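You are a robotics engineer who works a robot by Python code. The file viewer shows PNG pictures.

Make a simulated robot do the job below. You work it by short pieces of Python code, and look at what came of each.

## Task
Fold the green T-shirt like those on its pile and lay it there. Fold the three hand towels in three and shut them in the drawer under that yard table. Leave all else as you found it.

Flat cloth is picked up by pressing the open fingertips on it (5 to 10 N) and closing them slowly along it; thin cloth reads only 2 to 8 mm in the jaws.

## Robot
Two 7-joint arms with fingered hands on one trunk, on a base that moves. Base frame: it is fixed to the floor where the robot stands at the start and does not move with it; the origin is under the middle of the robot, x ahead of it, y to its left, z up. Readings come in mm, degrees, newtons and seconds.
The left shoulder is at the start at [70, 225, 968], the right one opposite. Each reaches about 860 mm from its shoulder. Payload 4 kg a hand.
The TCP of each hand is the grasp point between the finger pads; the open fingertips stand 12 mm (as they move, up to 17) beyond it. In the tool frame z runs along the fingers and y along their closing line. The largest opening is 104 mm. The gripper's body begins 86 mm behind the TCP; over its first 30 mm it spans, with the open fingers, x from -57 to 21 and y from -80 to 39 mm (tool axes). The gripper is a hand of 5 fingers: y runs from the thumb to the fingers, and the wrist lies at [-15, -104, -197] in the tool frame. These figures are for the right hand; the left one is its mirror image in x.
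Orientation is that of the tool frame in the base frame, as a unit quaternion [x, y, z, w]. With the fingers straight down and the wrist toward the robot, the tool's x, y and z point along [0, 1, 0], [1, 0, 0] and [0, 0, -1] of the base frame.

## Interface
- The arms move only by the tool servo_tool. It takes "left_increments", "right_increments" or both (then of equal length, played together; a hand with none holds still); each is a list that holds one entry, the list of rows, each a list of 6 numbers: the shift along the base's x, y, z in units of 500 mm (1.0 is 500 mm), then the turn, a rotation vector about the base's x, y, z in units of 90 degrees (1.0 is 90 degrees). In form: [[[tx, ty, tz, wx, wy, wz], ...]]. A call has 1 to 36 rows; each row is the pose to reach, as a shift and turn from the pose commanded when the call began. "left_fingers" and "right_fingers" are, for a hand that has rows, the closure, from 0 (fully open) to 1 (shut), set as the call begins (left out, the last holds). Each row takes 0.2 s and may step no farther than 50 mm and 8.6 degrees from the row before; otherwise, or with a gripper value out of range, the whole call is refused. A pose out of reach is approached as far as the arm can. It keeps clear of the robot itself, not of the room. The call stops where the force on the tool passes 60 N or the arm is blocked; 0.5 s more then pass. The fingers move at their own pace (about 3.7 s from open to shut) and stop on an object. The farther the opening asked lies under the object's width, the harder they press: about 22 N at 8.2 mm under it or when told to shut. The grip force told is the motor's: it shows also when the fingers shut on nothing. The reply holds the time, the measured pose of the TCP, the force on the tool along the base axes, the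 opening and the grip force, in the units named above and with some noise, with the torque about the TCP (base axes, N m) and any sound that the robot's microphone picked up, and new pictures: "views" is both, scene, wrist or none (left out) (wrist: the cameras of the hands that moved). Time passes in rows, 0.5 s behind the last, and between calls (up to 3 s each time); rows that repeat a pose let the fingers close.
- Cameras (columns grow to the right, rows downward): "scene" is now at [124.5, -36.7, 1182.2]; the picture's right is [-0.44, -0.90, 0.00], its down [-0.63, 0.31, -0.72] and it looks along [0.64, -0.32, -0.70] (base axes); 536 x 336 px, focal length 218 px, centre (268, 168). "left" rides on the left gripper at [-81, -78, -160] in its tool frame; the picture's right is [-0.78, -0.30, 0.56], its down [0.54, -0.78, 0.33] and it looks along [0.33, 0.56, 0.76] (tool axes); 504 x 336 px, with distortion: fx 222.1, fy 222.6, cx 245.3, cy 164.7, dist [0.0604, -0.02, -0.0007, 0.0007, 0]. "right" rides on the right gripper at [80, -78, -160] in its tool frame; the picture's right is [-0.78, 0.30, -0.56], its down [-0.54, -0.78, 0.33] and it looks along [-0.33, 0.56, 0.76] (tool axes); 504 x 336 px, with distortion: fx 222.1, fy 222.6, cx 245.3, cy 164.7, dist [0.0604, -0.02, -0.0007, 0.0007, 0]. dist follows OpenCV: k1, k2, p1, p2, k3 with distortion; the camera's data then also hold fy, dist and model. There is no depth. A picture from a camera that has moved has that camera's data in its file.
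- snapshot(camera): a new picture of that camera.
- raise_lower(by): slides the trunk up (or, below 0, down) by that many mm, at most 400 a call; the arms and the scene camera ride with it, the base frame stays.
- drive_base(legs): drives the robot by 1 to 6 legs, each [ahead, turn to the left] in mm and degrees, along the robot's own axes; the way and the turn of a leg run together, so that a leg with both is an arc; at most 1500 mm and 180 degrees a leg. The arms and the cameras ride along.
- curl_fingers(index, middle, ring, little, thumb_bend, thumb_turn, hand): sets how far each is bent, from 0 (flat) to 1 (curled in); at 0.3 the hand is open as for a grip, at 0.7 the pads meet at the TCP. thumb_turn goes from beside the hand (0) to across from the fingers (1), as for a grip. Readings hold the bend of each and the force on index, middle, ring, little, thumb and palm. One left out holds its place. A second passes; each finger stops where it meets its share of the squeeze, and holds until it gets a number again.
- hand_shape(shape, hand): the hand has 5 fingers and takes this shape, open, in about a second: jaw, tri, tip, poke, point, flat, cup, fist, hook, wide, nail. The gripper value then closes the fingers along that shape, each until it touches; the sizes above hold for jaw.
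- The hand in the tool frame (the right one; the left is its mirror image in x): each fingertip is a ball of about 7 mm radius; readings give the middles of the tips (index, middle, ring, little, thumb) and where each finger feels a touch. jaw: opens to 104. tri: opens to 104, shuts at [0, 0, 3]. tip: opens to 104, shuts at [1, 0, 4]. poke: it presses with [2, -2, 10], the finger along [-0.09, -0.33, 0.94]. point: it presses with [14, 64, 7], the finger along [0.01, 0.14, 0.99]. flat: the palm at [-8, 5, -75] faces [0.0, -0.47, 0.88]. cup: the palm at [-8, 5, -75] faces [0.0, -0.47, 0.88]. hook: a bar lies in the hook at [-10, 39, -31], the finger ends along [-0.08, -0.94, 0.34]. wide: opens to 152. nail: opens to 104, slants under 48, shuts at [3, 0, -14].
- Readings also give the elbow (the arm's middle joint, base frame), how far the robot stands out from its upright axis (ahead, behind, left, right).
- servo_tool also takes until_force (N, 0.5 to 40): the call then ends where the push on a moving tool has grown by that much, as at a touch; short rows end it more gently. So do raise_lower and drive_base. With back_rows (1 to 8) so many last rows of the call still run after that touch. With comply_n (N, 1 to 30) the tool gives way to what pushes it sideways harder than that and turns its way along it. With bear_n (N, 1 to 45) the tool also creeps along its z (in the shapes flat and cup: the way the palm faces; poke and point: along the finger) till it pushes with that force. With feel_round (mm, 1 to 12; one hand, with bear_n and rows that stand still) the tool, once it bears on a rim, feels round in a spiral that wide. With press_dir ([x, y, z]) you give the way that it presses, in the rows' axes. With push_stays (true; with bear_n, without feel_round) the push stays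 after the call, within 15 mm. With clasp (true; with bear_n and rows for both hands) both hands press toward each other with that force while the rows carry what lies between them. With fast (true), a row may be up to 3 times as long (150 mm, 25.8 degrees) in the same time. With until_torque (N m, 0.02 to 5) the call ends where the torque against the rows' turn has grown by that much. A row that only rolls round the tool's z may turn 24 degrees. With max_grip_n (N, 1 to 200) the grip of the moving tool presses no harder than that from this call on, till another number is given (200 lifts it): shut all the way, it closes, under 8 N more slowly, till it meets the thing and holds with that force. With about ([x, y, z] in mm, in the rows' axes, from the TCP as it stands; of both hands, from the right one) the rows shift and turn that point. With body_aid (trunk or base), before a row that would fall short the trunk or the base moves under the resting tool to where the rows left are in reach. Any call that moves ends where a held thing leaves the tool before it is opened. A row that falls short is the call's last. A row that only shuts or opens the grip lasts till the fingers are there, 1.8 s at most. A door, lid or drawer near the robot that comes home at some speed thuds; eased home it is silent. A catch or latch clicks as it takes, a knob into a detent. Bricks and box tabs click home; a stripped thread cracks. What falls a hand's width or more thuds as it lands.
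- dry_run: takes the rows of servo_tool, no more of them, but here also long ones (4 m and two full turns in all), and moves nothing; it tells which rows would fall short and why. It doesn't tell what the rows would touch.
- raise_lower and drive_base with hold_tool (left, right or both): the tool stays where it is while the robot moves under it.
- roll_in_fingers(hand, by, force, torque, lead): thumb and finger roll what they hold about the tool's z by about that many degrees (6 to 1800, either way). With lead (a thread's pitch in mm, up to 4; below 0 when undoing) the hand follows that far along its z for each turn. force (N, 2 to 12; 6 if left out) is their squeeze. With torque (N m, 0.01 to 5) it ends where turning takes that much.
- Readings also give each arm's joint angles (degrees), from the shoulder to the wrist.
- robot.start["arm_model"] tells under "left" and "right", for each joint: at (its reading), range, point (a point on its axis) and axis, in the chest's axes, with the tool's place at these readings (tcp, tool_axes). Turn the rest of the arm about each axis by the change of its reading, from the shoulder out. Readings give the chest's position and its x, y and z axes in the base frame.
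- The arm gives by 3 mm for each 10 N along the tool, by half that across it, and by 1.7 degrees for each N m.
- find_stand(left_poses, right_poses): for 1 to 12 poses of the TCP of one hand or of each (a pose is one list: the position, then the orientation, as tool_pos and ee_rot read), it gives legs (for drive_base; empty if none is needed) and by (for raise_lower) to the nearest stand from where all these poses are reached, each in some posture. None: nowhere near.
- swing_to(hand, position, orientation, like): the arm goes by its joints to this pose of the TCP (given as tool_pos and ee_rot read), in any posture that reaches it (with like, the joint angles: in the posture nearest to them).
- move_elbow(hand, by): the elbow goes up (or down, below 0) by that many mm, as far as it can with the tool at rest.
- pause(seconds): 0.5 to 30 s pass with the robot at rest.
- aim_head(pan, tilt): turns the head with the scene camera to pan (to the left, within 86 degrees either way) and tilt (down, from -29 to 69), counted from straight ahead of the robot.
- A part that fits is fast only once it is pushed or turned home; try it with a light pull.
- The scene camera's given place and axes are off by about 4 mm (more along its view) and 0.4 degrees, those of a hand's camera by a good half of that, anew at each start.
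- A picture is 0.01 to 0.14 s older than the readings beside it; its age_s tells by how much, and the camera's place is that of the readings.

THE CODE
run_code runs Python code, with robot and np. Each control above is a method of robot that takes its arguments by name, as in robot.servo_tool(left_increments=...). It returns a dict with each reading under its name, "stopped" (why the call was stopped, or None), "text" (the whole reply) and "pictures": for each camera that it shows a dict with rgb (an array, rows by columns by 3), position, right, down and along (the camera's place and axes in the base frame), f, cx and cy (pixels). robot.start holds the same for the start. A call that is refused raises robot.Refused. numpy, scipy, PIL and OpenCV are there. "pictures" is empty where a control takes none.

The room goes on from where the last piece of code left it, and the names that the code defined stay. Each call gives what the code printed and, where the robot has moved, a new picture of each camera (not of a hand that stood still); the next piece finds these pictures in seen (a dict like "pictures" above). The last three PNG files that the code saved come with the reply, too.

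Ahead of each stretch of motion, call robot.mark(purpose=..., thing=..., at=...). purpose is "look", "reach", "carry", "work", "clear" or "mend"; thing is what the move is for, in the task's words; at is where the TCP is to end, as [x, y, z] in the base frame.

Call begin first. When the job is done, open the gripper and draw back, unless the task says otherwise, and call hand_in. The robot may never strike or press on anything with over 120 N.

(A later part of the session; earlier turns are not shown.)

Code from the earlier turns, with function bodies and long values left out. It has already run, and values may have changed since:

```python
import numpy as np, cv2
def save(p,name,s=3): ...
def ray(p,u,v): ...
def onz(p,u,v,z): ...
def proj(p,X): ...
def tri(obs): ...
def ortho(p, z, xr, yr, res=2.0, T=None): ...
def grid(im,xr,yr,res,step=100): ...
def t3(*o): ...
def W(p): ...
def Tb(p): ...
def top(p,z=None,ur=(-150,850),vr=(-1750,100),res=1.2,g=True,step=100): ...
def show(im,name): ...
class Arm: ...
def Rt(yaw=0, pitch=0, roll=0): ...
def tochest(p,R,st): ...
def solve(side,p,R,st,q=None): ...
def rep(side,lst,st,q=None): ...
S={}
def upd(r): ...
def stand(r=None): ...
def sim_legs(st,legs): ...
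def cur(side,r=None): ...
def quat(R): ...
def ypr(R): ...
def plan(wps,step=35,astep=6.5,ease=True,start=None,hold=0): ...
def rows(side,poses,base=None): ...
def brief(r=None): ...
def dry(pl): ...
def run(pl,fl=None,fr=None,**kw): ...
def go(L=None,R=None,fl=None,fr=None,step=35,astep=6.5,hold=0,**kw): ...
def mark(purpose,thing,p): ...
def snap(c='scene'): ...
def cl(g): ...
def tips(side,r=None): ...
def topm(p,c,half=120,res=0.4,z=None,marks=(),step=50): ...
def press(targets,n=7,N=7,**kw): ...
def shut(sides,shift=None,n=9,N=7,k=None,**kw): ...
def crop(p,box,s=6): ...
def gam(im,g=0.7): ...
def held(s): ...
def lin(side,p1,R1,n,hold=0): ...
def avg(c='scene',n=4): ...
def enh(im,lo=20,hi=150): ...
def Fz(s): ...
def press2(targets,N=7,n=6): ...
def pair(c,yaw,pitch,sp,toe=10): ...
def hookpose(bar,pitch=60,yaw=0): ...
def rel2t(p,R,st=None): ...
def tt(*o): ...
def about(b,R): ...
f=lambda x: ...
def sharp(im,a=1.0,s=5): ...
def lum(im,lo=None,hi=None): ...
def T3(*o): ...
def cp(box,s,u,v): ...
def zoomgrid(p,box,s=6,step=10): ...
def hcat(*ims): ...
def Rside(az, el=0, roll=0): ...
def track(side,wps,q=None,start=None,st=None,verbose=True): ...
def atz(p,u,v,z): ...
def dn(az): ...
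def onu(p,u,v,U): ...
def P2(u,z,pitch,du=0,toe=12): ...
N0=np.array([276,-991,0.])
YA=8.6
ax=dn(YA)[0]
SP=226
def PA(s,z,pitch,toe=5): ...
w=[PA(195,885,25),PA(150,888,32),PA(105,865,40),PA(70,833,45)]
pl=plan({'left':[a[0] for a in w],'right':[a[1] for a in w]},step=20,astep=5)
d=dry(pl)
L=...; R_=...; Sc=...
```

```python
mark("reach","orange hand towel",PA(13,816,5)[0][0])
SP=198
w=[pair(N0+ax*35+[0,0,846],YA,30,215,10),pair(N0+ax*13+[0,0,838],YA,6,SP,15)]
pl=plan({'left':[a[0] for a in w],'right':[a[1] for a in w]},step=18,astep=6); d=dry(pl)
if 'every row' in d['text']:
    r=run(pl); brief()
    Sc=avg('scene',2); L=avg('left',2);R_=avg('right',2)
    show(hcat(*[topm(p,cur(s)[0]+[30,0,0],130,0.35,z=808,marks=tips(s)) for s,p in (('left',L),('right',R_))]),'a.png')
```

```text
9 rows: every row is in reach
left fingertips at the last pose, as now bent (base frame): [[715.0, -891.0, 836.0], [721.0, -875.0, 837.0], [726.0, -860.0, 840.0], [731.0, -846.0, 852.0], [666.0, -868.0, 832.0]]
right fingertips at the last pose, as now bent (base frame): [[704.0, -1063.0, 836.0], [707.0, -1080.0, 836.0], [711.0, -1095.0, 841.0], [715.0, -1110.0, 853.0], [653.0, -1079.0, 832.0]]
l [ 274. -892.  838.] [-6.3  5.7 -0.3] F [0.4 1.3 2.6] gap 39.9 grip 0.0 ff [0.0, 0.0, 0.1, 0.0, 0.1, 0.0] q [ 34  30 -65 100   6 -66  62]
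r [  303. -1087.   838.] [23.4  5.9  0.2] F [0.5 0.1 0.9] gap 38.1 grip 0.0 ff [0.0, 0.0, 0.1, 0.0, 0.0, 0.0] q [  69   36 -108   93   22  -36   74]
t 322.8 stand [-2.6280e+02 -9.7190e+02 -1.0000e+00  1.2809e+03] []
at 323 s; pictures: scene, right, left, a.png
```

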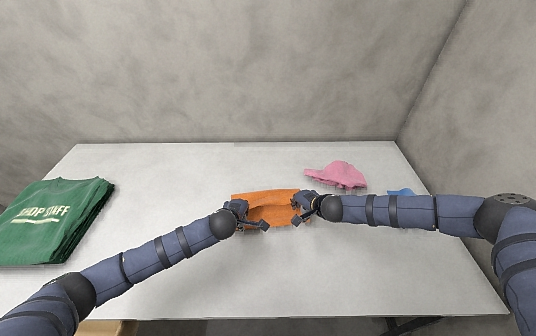

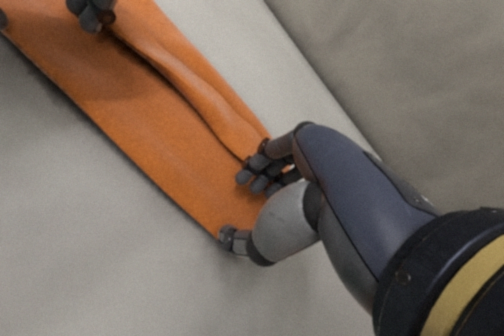

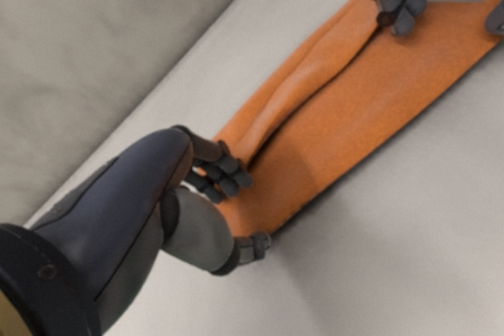

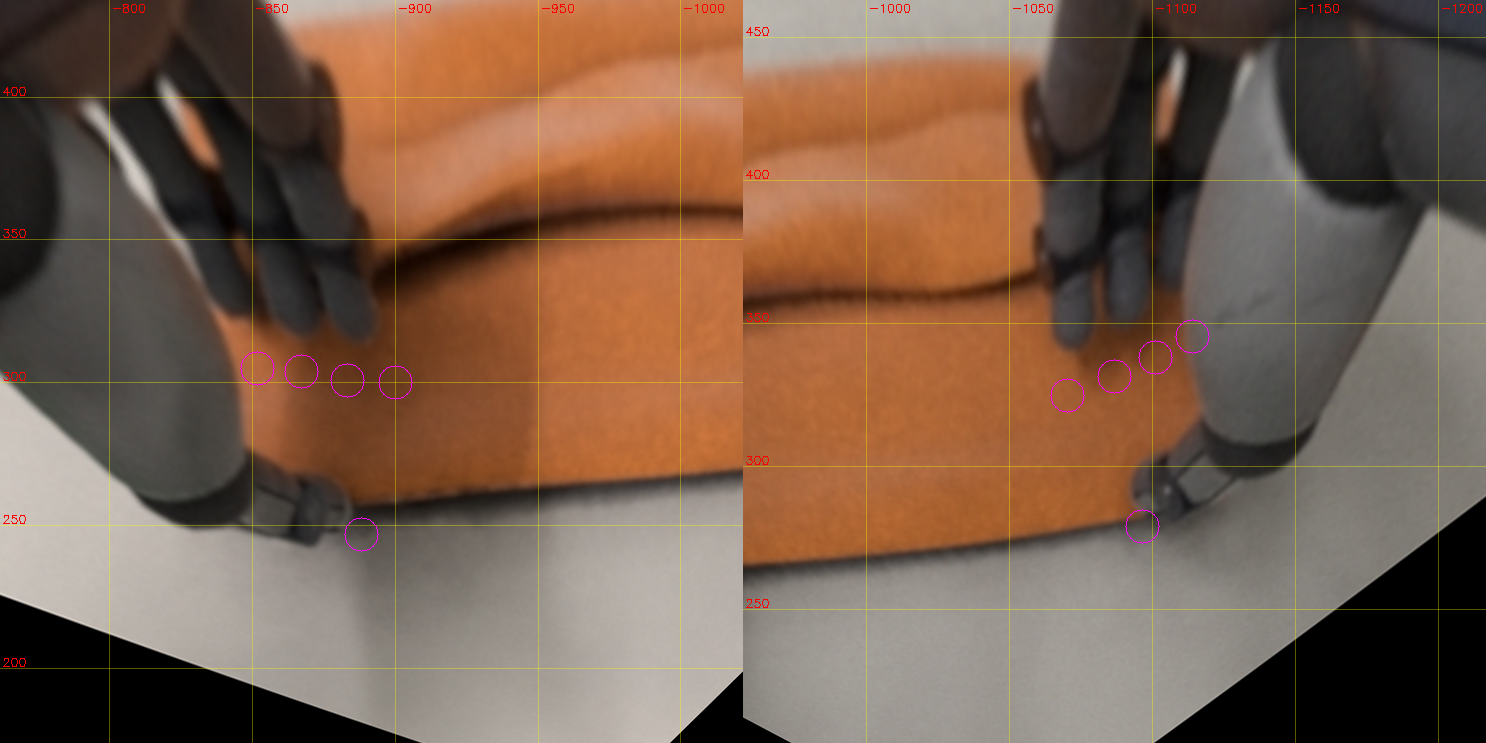

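```python
RL=Rt(YA-15,6);RR=Rt(YA+15,6)
r=press2({'left':((271,-892,816),RL),'right':((292,-1089,816),RR)},N=8,n=7); brief(); print(tips('left').round(1),tips('right').round(1))
r=shut(['left','right'],{'left':tuple(14*ax),'right':tuple(14*ax)},n=10,k=6,N=8); brief(); print(held('left'),held('right'))
L=snap('left');R_=snap('right')
show(gam(np.hstack([crop(L,(180,140,330,290),5),crop(R_,(150,130,300,280),5)])),'a.png')
```

```text
l [ 271. -892.  815.] [-6.2  6.1  0.2] F [-0.7  1.3 10. ] gap 36.9 grip 0.1 ff [0.1, 0.0, 0.1, 0.0, 6.8, 0.1] q [ 32  29 -66  97   4 -63  63]
r [  292. -1088.   815.] [23.4  6.1 -0.3] F [0.5 1.5 6.7] gap 39.9 grip 0.0 ff [0.1, 0.0, 0.1, 0.0, 2.6, 0.1] q [  65   36 -107   92   17  -36   75]
t 326.0 stand [-2.628e+02 -9.720e+02 -1.000e+00  1.281e+03] []
[[ 297.2 -900.3  813.9]
 [ 297.6 -882.7  813.6]
 [ 301.  -867.3  818.7]
 [ 301.9 -852.   831.1]
 [ 245.1 -889.9  809.2]] [[  313.7 -1071.9   813.1]
 [  320.8 -1087.7   814.3]
 [  327.3 -1102.1   818. ]
 [  334.4 -1115.2   829.6]
 [  268.1 -1098.1   809.4]]
l [ 284. -891.  817.] [-6.3  6.4  0.1] F [0.7 0.1 8.7] gap 0.0 grip 22.7 ff [0.0, 0.0, 0.0, 0.0, 0.0, 0.1] q [ 34  28 -65  94   5 -62  62]
r [  306. -1085.   816.] [23.4  6.3 -0.2] F [-1.5  2.3  9.1] gap 0.0 grip 22.2 ff [0.0, 0.0, 0.1, 0.0, 0.0, 0.0] q [  66   35 -107   89   19  -34   74]
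t 328.5 stand [-2.628e+02 -9.719e+02 -1.000e+00  1.281e+03] []
{'thumb': [-0.8, -12.1, 4.2], 'index': [-5.9, 4.3, 5.6], 'middle': [12.0, 6.0, 4.4], 'gap': 0.0} {'thumb': [-0.3, -8.6, 3.4], 'index': [8.5, 6.1, 5.6], 'middle': [-11.7, 6.0, 4.1], 'gap': 0.0}
at 329 s; pictures: scene, right, left, a.png
```

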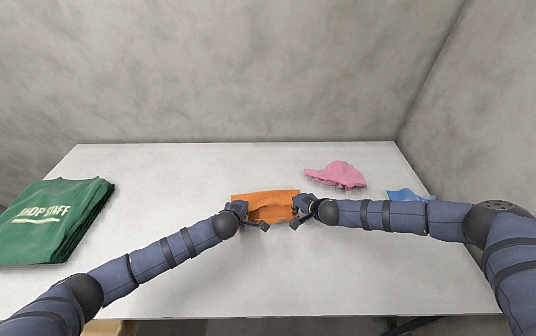

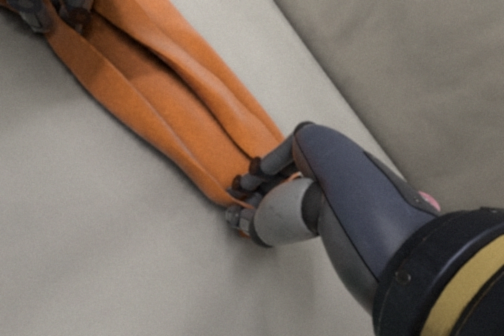

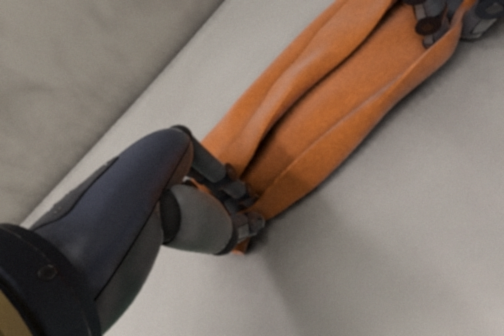

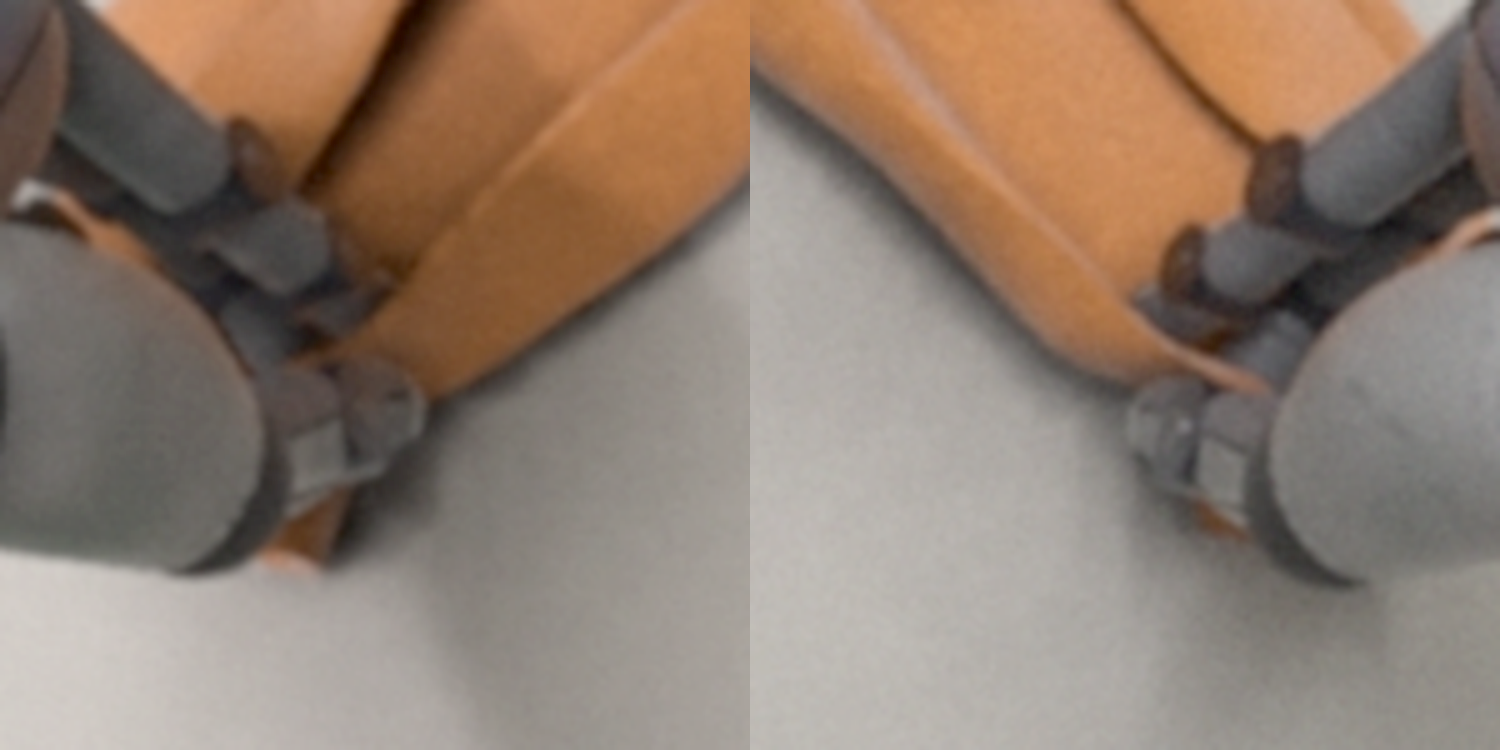

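```python
mark("carry","orange hand towel",(-276,-335,705))
pL,pR=cur('left')[0],cur('right')[0]; SP=float(np.linalg.norm(pL-pR)); print(SP)
w=[pair((325,-985,890),6,6,SP,15),pair((345,-980,1020),2,8,SP,15),pair((340,-980,1125),-1,8,SP,15)]
pl=plan({'left':[a[0] for a in w],'right':[a[1] for a in w]},step=25,astep=6); d=dry(pl)
if 'every row' in d['text']:
    r=run(pl); brief(); print(held('left'),held('right'))
    Sc=snap();L=snap('left');R_=snap('right'); save(Sc,'a.png'); show(hcat(crop(L,(150,50,504,336),2),crop(R_,(0,50,354,336),2)),'b.png')
```

```text
194.7106057717452
15 rows: every row is in reach
left fingertips at the last pose, as now bent (base frame): [[763.0, -889.0, 1117.0], [773.0, -874.0, 1118.0], [775.0, -857.0, 1121.0], [782.0, -844.0, 1134.0], [751.0, -877.0, 1116.0]]
right fingertips at the last pose, as now bent (base frame): [[722.0, -1065.0, 1115.0], [722.0, -1085.0, 1116.0], [718.0, -1102.0, 1119.0], [716.0, -1116.0, 1132.0], [707.0, -1075.0, 1115.0]]
l [ 342. -881. 1122.] [-16.1   7.7   0.4] F [ 1.5 -2.4  0.7] gap 0.0 grip 21.4 ff [0.0, 0.1, 0.0, 0.0, 0.0, 0.0] q [ 64  32 -52 106  42 -84  41]
r [  338. -1079.  1120.] [14.2  7.5  0.1] F [0.4 3.  0.2] gap 0.0 grip 21.9 ff [0.1, 0.0, 0.0, 0.0, 0.0, 0.0] q [ 102   39 -101  106   59  -59   64]
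t 332.0 stand [-2.6280e+02 -9.7200e+02 -1.0000e+00  1.2809e+03] []
{'thumb': [-1.6, -11.0, 3.9], 'index': [-7.0, 3.7, 5.2], 'middle': [11.7, 5.1, 3.9], 'gap': 0.0} {'thumb': [-0.1, -8.8, 2.8], 'index': [8.6, 7.1, 4.2], 'middle': [-11.7, 6.0, 4.1], 'gap': 0.0}
at 335 s; pictures: scene, right, left, a.png, b.png
```

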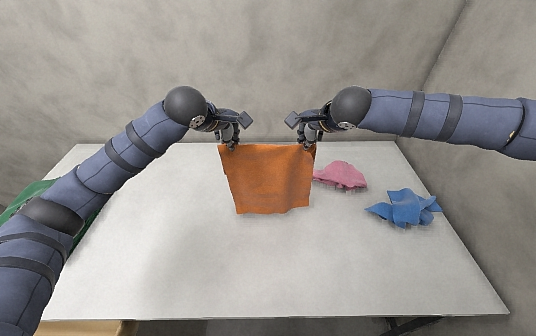

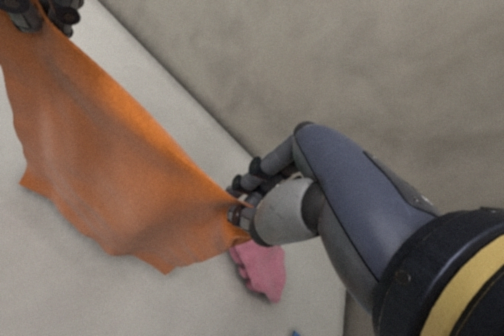

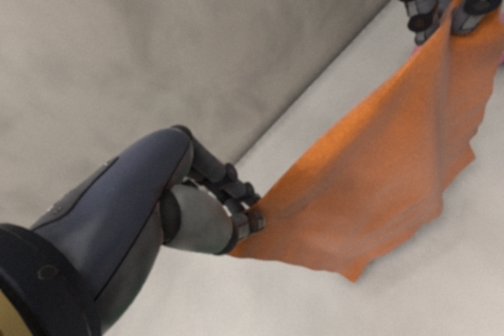

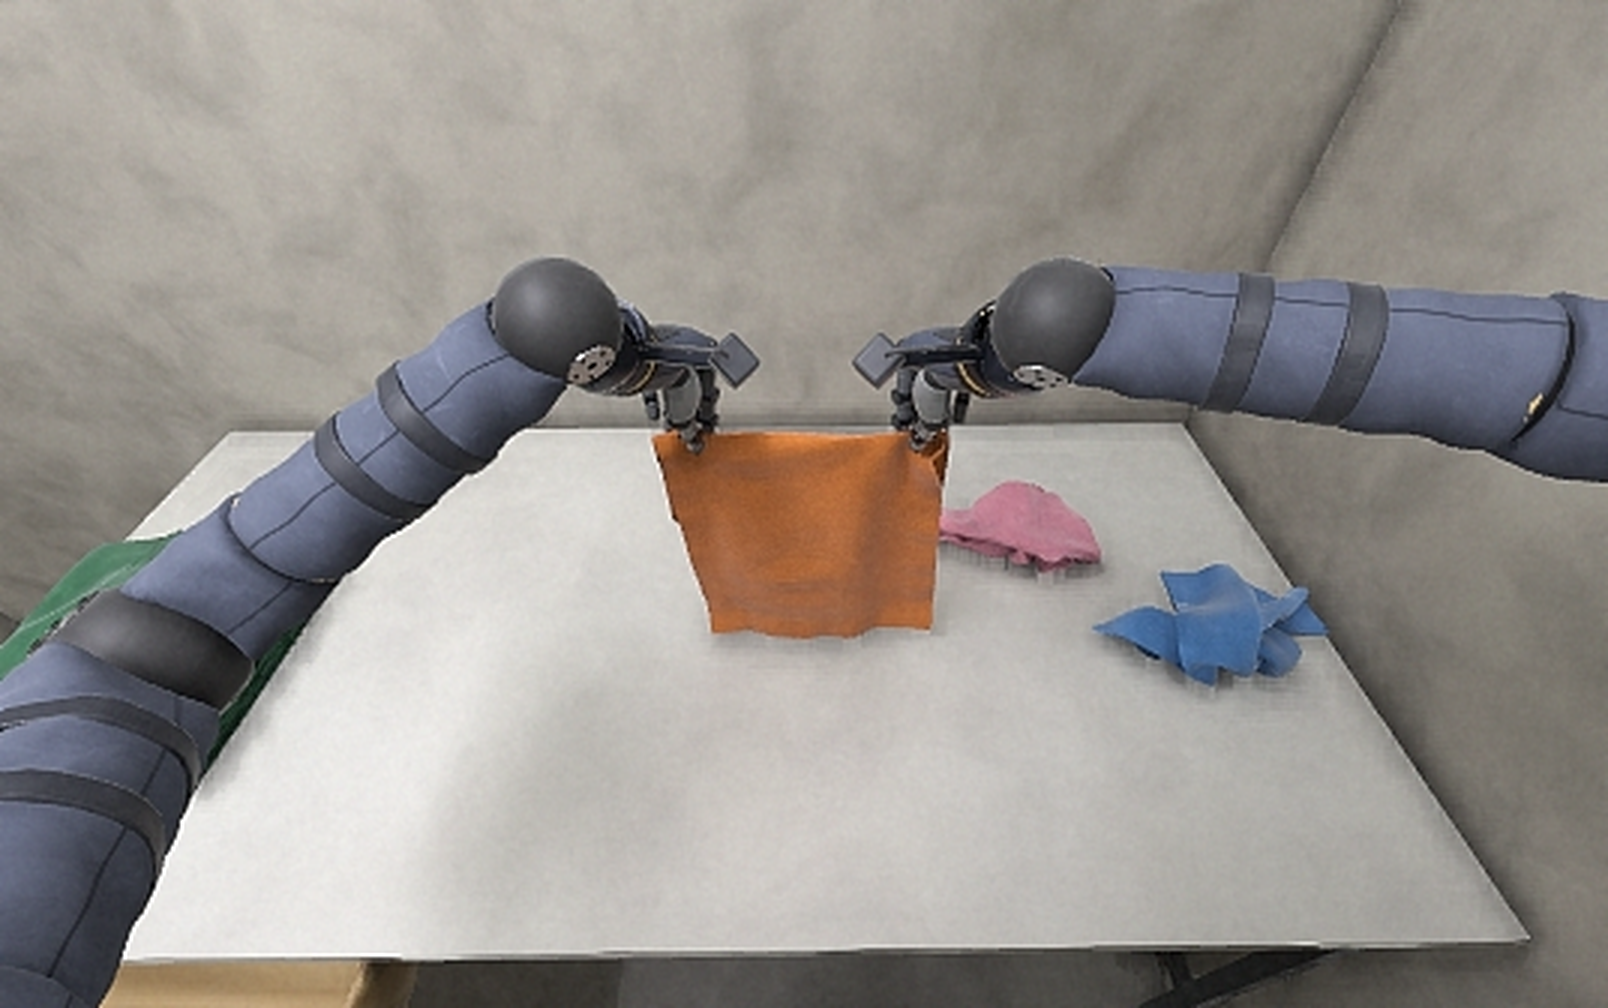

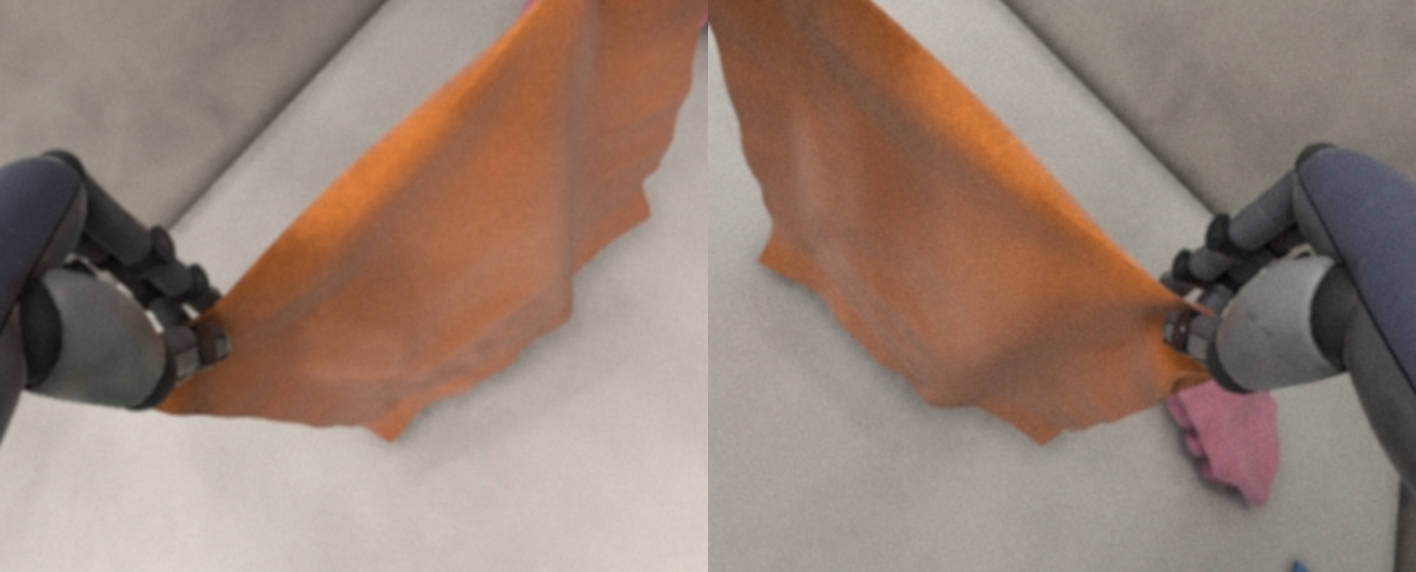

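```python
import inspect
print(stand()); brief()
ps=avg('scene',3); pl_=avg('left',2); pr_=avg('right',2)
save(ps,'s.png',2); save(pl_,'l.png',2); save(pr_,'r.png',2)
```

```text
(np.float64(-262.76848120912865), np.float64(-971.9891230271292), np.float64(-1.0), 1280.9)
l [ 342. -881. 1122.] [-16.1   7.7   0.4] F [ 1.5 -2.4  0.7] gap 0.0 grip 21.4 ff [0.0, 0.1, 0.0, 0.0, 0.0, 0.0] q [ 64  32 -52 106  42 -84  41]
r [  338. -1079.  1120.] [14.2  7.5  0.1] F [0.4 3.  0.2] gap 0.0 grip 21.9 ff [0.1, 0.0, 0.0, 0.0, 0.0, 0.0] q [ 102   39 -101  106   59  -59   64]
t 332.0 stand [-2.6280e+02 -9.7200e+02 -1.0000e+00  1.2809e+03] []
at 336 s; pictures: s.png, l.png, r.png
```

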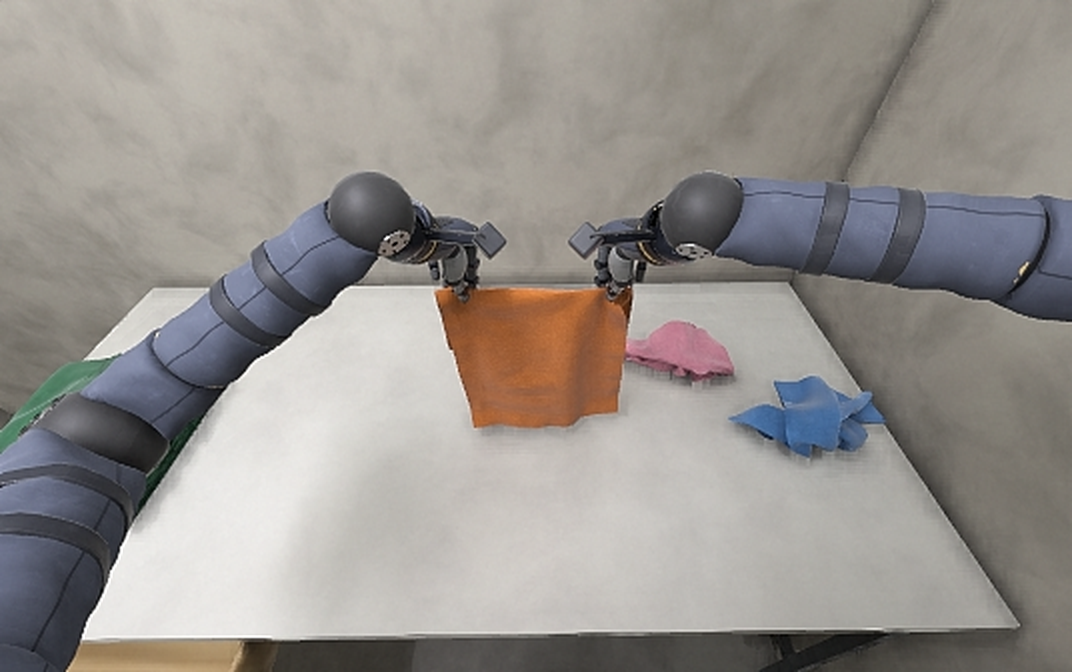

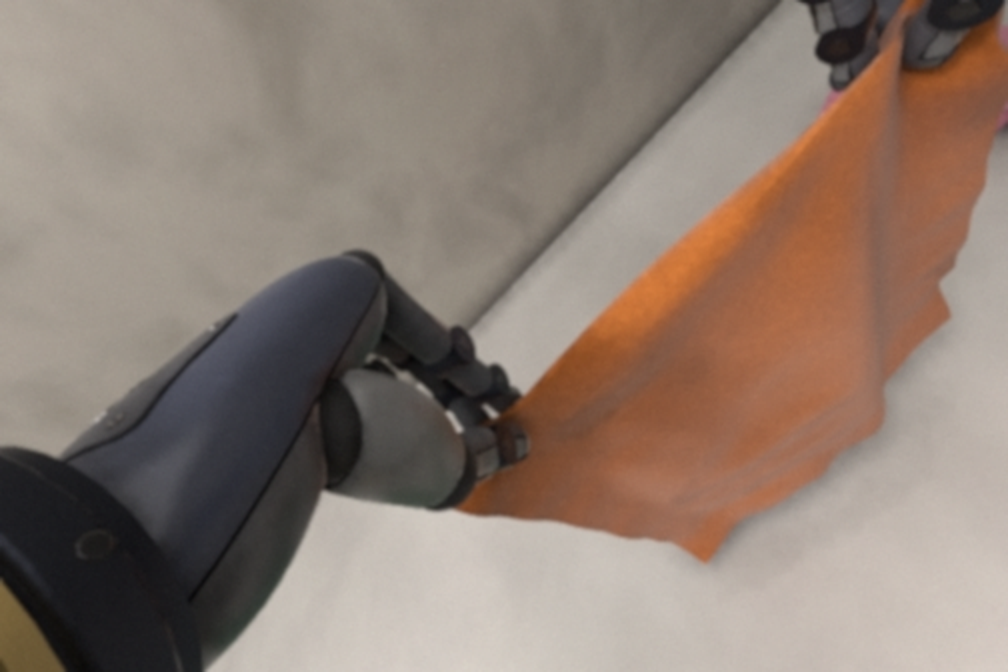

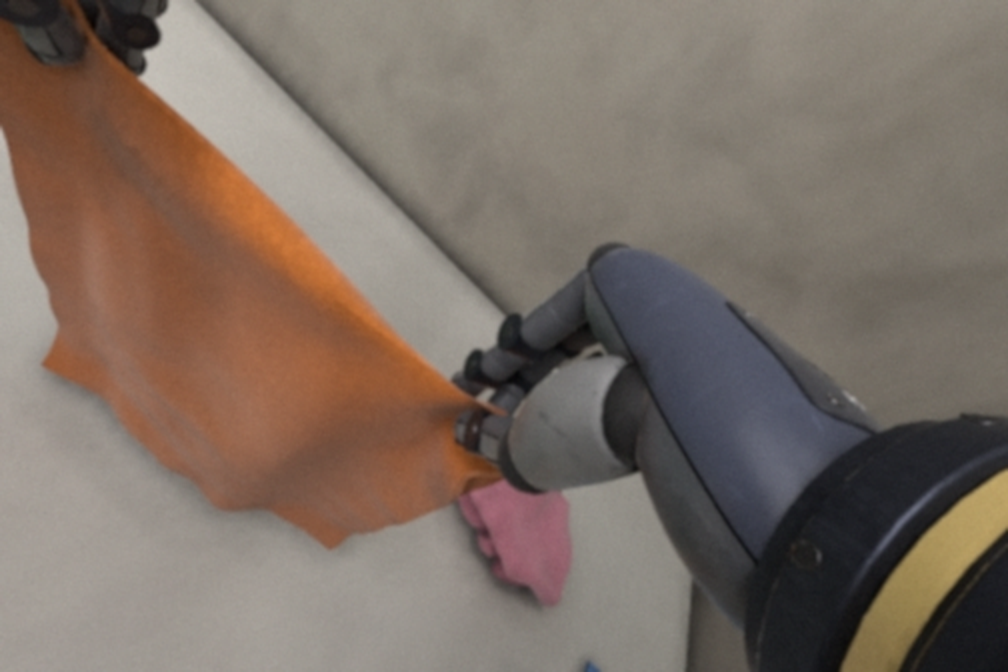

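```python
print(T3((ps,237,213.5),(pl_,353,281),(pr_,21.5,182)))
print(T3((ps,309.5,205.5),(pl_,474,159),(pr_,166,274)))
print(T3((ps,286,212.5),(pl_,441,213),(pr_,112,255)))
print(tips('left')); print(tips('right'))
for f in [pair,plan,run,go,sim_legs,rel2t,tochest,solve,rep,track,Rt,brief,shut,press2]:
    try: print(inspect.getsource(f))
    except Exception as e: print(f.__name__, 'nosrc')
print(S.keys())
print(S['text'][:3000])
```

```text
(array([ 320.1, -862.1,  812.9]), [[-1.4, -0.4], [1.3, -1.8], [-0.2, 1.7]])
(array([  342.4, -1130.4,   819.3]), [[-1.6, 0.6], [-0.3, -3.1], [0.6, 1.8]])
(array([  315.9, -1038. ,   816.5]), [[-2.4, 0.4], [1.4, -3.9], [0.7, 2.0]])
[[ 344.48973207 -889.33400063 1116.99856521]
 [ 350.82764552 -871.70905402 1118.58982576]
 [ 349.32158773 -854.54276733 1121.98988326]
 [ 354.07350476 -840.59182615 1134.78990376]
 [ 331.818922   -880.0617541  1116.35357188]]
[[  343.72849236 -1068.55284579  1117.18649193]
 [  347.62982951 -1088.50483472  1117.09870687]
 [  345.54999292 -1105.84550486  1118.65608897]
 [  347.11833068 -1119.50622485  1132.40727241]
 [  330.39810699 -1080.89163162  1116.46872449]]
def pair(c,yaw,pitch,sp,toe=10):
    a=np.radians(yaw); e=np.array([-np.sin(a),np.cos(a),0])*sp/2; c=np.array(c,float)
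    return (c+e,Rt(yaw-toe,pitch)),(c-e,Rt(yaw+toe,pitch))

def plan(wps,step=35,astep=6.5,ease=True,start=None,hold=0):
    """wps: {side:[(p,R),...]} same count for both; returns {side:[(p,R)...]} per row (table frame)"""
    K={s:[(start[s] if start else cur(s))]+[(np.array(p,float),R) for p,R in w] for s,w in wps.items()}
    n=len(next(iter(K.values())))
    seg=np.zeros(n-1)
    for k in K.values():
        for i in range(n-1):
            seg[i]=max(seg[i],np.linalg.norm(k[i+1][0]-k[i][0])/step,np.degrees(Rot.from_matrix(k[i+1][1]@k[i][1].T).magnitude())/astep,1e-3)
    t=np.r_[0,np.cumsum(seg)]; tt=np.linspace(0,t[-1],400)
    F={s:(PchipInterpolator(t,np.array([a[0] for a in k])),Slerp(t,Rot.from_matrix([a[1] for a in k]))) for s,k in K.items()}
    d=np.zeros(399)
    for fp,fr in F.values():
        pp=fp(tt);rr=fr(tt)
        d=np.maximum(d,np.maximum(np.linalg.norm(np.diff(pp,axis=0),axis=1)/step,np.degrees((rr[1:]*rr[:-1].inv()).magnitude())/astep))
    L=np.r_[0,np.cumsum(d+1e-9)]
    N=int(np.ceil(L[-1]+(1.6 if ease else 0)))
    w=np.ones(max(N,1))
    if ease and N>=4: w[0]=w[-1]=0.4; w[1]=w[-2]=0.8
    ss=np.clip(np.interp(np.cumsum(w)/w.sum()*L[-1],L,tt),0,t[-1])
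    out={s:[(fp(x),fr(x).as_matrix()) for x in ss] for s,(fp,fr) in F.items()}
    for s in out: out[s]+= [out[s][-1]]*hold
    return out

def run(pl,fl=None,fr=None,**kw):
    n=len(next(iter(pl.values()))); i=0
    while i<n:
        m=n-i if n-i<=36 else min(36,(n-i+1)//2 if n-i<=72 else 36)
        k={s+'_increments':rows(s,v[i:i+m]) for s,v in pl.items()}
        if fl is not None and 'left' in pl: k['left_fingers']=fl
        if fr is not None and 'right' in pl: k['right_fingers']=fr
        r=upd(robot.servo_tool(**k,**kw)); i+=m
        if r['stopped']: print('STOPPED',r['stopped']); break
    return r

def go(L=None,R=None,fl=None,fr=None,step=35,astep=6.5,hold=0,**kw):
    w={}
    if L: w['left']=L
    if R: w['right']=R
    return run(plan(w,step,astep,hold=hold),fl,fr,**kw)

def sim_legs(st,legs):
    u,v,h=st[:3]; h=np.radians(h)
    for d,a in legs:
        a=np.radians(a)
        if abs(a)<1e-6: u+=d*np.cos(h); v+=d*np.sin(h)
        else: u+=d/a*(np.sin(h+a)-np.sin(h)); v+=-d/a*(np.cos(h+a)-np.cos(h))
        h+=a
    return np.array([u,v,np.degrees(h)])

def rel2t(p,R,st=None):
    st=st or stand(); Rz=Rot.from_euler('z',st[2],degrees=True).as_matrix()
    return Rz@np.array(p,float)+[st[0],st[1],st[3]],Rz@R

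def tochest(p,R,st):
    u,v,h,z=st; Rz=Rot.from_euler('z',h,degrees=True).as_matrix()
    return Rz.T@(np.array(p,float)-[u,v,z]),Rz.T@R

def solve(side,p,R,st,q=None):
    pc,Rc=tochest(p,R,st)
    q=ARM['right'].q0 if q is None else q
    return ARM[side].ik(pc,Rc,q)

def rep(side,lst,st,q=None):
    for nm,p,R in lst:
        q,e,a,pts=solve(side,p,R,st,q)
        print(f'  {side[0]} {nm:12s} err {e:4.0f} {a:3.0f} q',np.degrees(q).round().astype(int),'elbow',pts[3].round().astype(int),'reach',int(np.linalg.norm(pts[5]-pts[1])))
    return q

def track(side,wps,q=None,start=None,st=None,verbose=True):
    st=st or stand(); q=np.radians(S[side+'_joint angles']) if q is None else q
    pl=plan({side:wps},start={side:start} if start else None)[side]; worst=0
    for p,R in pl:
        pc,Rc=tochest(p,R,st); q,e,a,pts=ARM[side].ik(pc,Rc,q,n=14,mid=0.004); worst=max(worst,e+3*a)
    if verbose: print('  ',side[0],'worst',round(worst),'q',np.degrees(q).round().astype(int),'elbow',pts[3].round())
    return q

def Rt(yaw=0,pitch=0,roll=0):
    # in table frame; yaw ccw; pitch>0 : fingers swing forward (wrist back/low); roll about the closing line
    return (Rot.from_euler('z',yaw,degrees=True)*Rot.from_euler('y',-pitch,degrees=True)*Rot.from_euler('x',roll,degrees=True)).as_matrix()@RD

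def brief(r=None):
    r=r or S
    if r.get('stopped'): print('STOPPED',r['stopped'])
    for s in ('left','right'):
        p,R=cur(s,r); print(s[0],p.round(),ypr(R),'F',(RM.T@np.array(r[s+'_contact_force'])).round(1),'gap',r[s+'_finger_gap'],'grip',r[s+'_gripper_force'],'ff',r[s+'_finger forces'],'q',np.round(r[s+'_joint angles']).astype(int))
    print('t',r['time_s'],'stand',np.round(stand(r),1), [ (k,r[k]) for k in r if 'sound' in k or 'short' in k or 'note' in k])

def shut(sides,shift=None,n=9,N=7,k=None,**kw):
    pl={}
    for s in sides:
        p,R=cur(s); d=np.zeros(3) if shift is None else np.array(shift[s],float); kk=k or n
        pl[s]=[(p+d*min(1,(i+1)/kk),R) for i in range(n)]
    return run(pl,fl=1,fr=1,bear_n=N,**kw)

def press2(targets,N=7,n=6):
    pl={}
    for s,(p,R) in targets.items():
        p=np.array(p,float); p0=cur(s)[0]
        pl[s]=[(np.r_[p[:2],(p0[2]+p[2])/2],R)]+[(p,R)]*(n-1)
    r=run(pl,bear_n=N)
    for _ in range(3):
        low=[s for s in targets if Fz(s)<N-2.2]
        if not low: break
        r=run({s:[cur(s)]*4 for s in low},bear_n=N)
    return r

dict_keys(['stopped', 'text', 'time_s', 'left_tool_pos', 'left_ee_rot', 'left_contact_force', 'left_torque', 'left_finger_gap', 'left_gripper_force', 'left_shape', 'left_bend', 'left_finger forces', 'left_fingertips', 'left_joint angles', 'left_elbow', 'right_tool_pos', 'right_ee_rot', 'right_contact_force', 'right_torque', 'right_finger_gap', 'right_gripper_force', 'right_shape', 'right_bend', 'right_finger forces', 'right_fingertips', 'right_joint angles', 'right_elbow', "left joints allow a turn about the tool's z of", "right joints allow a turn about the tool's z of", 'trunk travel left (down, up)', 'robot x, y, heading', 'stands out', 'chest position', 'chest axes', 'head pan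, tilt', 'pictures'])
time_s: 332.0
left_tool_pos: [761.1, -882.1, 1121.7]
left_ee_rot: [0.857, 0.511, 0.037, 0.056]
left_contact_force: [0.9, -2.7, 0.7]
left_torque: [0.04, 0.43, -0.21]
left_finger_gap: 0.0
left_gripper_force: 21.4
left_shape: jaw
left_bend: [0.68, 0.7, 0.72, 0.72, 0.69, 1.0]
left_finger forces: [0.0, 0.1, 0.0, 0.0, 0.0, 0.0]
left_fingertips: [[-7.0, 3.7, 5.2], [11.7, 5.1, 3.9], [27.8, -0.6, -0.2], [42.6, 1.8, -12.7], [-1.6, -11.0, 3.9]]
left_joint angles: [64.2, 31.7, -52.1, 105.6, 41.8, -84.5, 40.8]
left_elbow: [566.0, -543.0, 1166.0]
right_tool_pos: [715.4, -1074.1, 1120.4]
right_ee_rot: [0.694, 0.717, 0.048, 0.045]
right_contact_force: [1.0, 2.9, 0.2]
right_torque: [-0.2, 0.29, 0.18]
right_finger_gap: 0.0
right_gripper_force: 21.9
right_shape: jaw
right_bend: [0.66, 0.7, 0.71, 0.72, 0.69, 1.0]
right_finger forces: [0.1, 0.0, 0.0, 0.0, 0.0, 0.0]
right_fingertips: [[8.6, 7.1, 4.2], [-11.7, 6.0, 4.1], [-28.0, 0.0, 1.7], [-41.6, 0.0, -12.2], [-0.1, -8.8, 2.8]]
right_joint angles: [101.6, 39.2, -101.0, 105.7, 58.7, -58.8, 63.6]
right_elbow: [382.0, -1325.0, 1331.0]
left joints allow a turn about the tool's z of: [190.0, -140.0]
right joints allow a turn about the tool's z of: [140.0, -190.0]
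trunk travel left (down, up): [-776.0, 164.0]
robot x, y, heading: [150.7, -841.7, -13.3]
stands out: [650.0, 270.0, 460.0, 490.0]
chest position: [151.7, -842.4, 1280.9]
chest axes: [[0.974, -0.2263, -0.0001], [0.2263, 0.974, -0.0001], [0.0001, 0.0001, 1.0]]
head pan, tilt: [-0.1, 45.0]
at 336 s; pictures: none, as the robot has not moved
```

```python
am=robot.start['arm_model']
print([ (j['range'],j['point']) for j in am['right']['joints']] if 'joints' in am['right'] else am['right'])
for arc in (90,120):
    s3=sim_legs(stand(),[[arc,91]]); print(arc,s3)
    for cz in (1281,1200,1130):
        st=(s3[0],s3[1],s3[2],cz); print('chest',cz)
        for i,side in enumerate(('left','right')):
            lst=[]
            for nm,c,pt in [('touch',(-187,-300,985),8),('back',(-187,-450,830),8),('fwd',(-187,-310,695),-15),('out',(-187,-270,800),-15)]:
                p,R=pair(c,90,pt,195,14)[i]; lst.append((nm,p,R))
            rep(side,lst,st,np.radians(S[side+'_joint angles']))
```

```text
{'at': [48.36, 69.28, -8.43, 119.48, 73.82, -102.85, 31.01], 'range': [[-66.0, 170.0], [-23.0, 147.0], [-147.0, 147.0], [2.0, 144.0], [-164.0, 164.0], [-115.0, 115.0], [-172.0, 172.0]], 'point': [[69.9, -154.9, 0.0], [69.9, -224.9, 0.1], [96.1, -317.5, -23.2], [172.4, -532.6, -64.5], [237.2, -498.2, 5.2], [349.1, -391.6, 148.5], [382.3, -391.6, 104.6]], 'axis': [[0.0, -1.0, 0.0001], [-0.6643, 0.0, -0.7474], [0.2645, -0.9353, -0.235], [-0.5941, -0.35, 0.7243], [0.5312, 0.5055, 0.6799], [0.4146, -0.855, 0.3117], [0.6023, 0.001, -0.7983]], 'slides': [False, False, False, False, False, False, False], 'tcp': [453.6, -376.5, -48.7], 'tool_axes': [[-0.0039, 1.0, -0.0016], [1.0, 0.0039, 0.0006], [0.0006, -0.0016, -1.0]]}
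90 [-205.11336487 -915.33159799   90.        ]
chest 1281
  l touch        err    0   0 q [ 53  30 -61  98  28 -69  46] elbow [ 312  373 -170] reach 448
  l back         err    0   0 q [ 20  33 -59 111  -1 -62  54] elbow [ 176  388 -267] reach 396
  l fwd          err    0   0 q [ 45   3 -61  33  37 -44  19] elbow [ 311  224 -226] reach 625
  l out          err    0   0 q [ 53   8 -61  46  41 -58  21] elbow [ 337  255 -192] reach 604
  r touch        err    0   0 q [ 64  39 -75 100  35 -61  54] elbow [ 314 -416 -114] reach 442
  r back         err    0   0 q [ 24  41 -63 113   1 -59  59] elbow [ 184 -427 -236] reach 388
  r fwd          err    0   0 q [ 45   8 -62  37  40 -44  17] elbow [ 308 -255 -228] reach 619
  r out          err    0   0 q [ 52  13 -60  49  42 -58  19] elbow [ 332 -281 -194] reach 598
chest 1200
  l touch        err    0   0 q [ 67  32 -66 102  39 -74  50] elbow [ 339  386 -106] reach 435
  l back         err    0   0 q [ 33  37 -65 122   8 -74  59] elbow [ 226  411 -224] reach 346
  l fwd          err    0   0 q [ 48  13 -64  57  38 -59  29] elbow [ 316  283 -213] reach 581
  l out          err    0   0 q [ 59  15 -65  60  46 -68  28] elbow [ 352  290 -160] reach 573
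  r touch        err    0   0 q [ 75  40 -77 103  45 -66  53] elbow [ 327 -423  -63] reach 428
  r back         err    0   0 q [ 36  45 -67 124  11 -69  62] elbow [ 219 -447 -194] reach 337
  r fwd          err    0   0 q [ 48  18 -65  60  41 -58  27] elbow [ 312 -310 -209] reach 574
  r out          err    0   0 q [ 58  19 -64  63  48 -68  25] elbow [ 344 -316 -160] reach 567
chest 1130
  l touch        err    0   0 q [ 80  34 -71 102  49 -76  52] elbow [352 392 -42] reach 435
  l back         err    0   0 q [ 52  41 -74 129  20 -81  68] elbow [ 279  427 -157] reach 313
  l fwd          err    0   0 q [ 55  19 -70  69  45 -66  35] elbow [ 335  315 -176] reach 549
  l out          err    0   0 q [ 68  18 -71  67  54 -73  32] elbow [ 368  311 -115] reach 555
  r touch        err    0   0 q [ 85  40 -77 103  54 -70  52] elbow [ 334 -424  -17] reach 428
  r back         err    0   0 q [ 51  48 -73 131  22 -76  66] elbow [ 254 -459 -143] reach 303
  r fwd          err    0   0 q [ 54  24 -69  71  46 -65  33] elbow [ 326 -341 -174] reach 543
  r out          err    0   0 q [ 67  23 -70  69  56 -73  30] elbow [ 359 -337 -116] reach 548
120 [-185.89499276 -896.44575632   90.        ]
chest 1281
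  l touch        err    0   0 q [ 51  34 -60 104  29 -70  46] elbow [ 297  394 -171] reach 426
  l back         err    0   0 q [ 16  37 -58 115  -2 -62  55] elbow [ 158  408 -261] reach 379
  l fwd          err    0   0 q [ 41   9 -60  45  34 -48  22] elbow [ 294  262 -240] reach 606
  l out          err    0   0 q [ 49  14 -60  56  39 -61  24] elbow [ 323  287 -203] reach 584
  r touch        err    0   0 q [ 63  38 -76 104  33 -64  57] elbow [ 317 -411 -118] reach 427
  r back         err    0   0 q [ 22  39 -64 115  -2 -62  61] elbow [ 179 -417 -247] reach 379
  r fwd          err    0   0 q [ 42  10 -62  45  35 -47  24] elbow [ 297 -262 -237] reach 607
  r out          err    0   0 q [ 50  14 -61  56  40 -61  24] elbow [ 325 -286 -202] reach 584
chest 1200
  l touch        err    0   0 q [ 66  37 -65 107  40 -75  51] elbow [ 324  408 -105] reach 412
  l back         err    0   0 q [ 30  42 -64 126   7 -73  59] elbow [ 207  431 -220] reach 326
  l fwd          err    0   0 q [ 45  18 -64  65  37 -60  31] elbow [ 302  311 -219] reach 561
  l out          err    0   0 q [ 57  20 -65  68  46 -70  30] elbow [ 340  320 -165] reach 552
  r touch        err    0   0 q [ 76  39 -78 107  43 -69  58] elbow [ 331 -418  -62] reach 412
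  r back         err    0   0 q [ 34  43 -69 126   8 -73  63] elbow [ 220 -435 -206] reach 326
  r fwd          err    0   0 q [ 46  18 -66  65  38 -60  32] elbow [ 306 -311 -215] reach 561
  r out          err    0   0 q [ 57  20 -66  68  47 -69  30] elbow [ 341 -319 -164] reach 552
chest 1130
  l touch        err    0   0 q [ 80  38 -71 107  50 -77  53] elbow [338 414 -41] reach 412
  l back         err    0   0 q [ 49  45 -73 133  19 -81  68] elbow [ 259  447 -156] reach 291
  l fwd          err    0   0 q [ 53  24 -70  76  44 -67  37] elbow [ 322  342 -179] reach 529
  l out          err    0   0 q [ 67  24 -72  75  55 -74  35] elbow [ 357  340 -116] reach 533
  r touch        err    0   0 q [ 86  39 -79 107  53 -72  56] elbow [ 338 -418  -13] reach 413
  r back         err    0   0 q [ 52  45 -76 133  19 -80  69] elbow [ 265 -446 -148] reach 291
  r fwd          err    0   0 q [ 54  24 -71  76  44 -67  37] elbow [ 324 -341 -177] reach 529
  r out          err    0   0 q [ 67  23 -72  74  55 -74  35] elbow [ 358 -339 -116] reach 533
at 336 s; pictures: none, as the robot has not moved
```

```python
mark('carry','orange hand towel',(-187,-400,1150))
SP=196
L_,R_=pair((250,-997,1152),-1,8,SP,14)
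pl=plan({'left':[L_],'right':[R_]},step=28)
d=dry(pl); print(d['text'][:200])
assert 'every row' in d['text']
run(pl); brief()
r=upd(robot.drive_base(legs=[[95,91]])); brief()
print(r['text'][:300])
```

```text
6 rows: every row is in reach
left fingertips at the last pose, as now bent (base frame): [[670.0, -888.0, 1147.0], [680.0, -871.0, 1148.0], [682.0, -855.0, 1152.0], [689.0, -841.0, 1164.0], [660.0, -876.0, 1146.0]]
right fingertips at the last pose, as now bent (base frame): [[632.0, -1062.0, 1147.0], [631.0, -1082.0, 1148.0], [624.0, -1099.0, 1150.0], [624.0, -1113.0, 1163.0], [616.0, -1072.0, 1147.0]]
every row is in reach
left fingertips at the last pose, as now bent (base frame): [[670.0, -888.0, 1147.0], [680.0, -871.0, 1148.0], [682.0, -855.0, 1152.0], [689.0, -841.0, 1164.0], [660.0, -876.0, 1
l [ 252. -898. 1152.] [-15.    7.9   0.3] F [ 1.1 -1.8  1.1] gap 0.0 grip 22.3 ff [0.0, 0.0, 0.1, 0.0, 0.0, 0.0] q [ 66  32 -52 124  43 -99  53]
r [  248. -1095.  1151.] [13.1  8.2 -0.1] F [1.5 3.2 2.5] gap 0.0 grip 22.1 ff [0.1, 0.0, 0.0, 0.0, 0.0, 0.1] q [107  48 -99 126  59 -68  72]
t 337.3 stand [-2.6270e+02 -9.7200e+02 -1.0000e+00  1.2811e+03] []
l [-293. -403. 1152.] [76.9  8.  -0.2] F [2.1 0.3 1.1] gap 0.0 grip 21.9 ff [0.1, 0.0, 0.0, 0.0, 0.0, 0.1] q [ 65  32 -51 124  43 -98  54]
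r [ -96. -400. 1151.] [ 1.049e+02  8.100e+00 -1.000e-01] F [-1.5  1.9  0.5] gap 0.0 grip 22.8 ff [0.1, 0.0, 0.0, 0.0, 0.1, 0.1] q [107  48 -99 126  59 -68  72]
t 342.1 stand [-202.9 -914.    91.1 1281.1] []
time_s: 342.1
left_tool_pos: [242.9, -279.1, 1151.5]
left_ee_rot: [0.219, 0.973, 0.068, 0.017]
left_contact_force: [2.1, -0.1, 1.1]
left_torque: [-0.16, 0.1, -0.12]
left_finger_gap: 0.0
left_gripper_force: 21.9
left_shape: jaw
left_bend: [0.69, 0.7, 0.72, 0.72, 0.69, 1.0]
left_finger forces: [0.1, 0
at 343 s; pictures: scene, right, left
```

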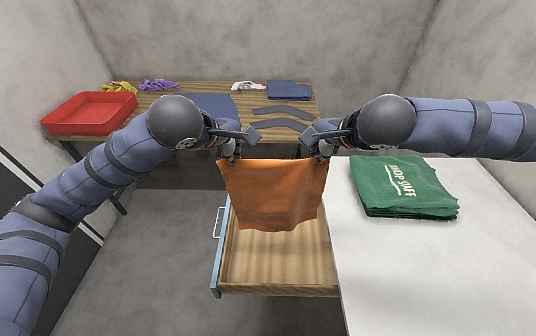

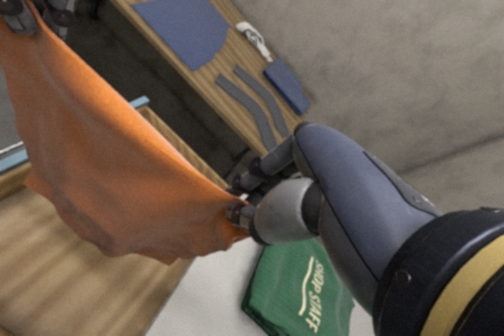

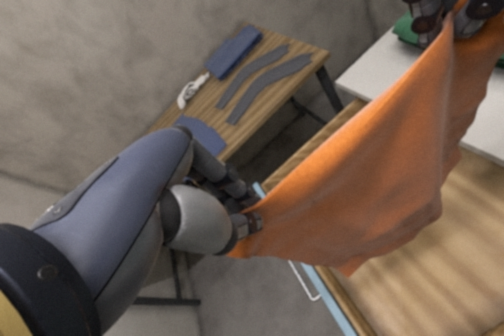

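```python
ps=avg('scene',4); pl_=avg('left',2); pr_=avg('right',2)
show(zoomgrid(ps,(195,140,375,310),6),'a.png')
save(pl_,'l.png',2); save(pr_,'r.png',2)
```

```text
at 345 s; pictures: a.png, l.png, r.png
```

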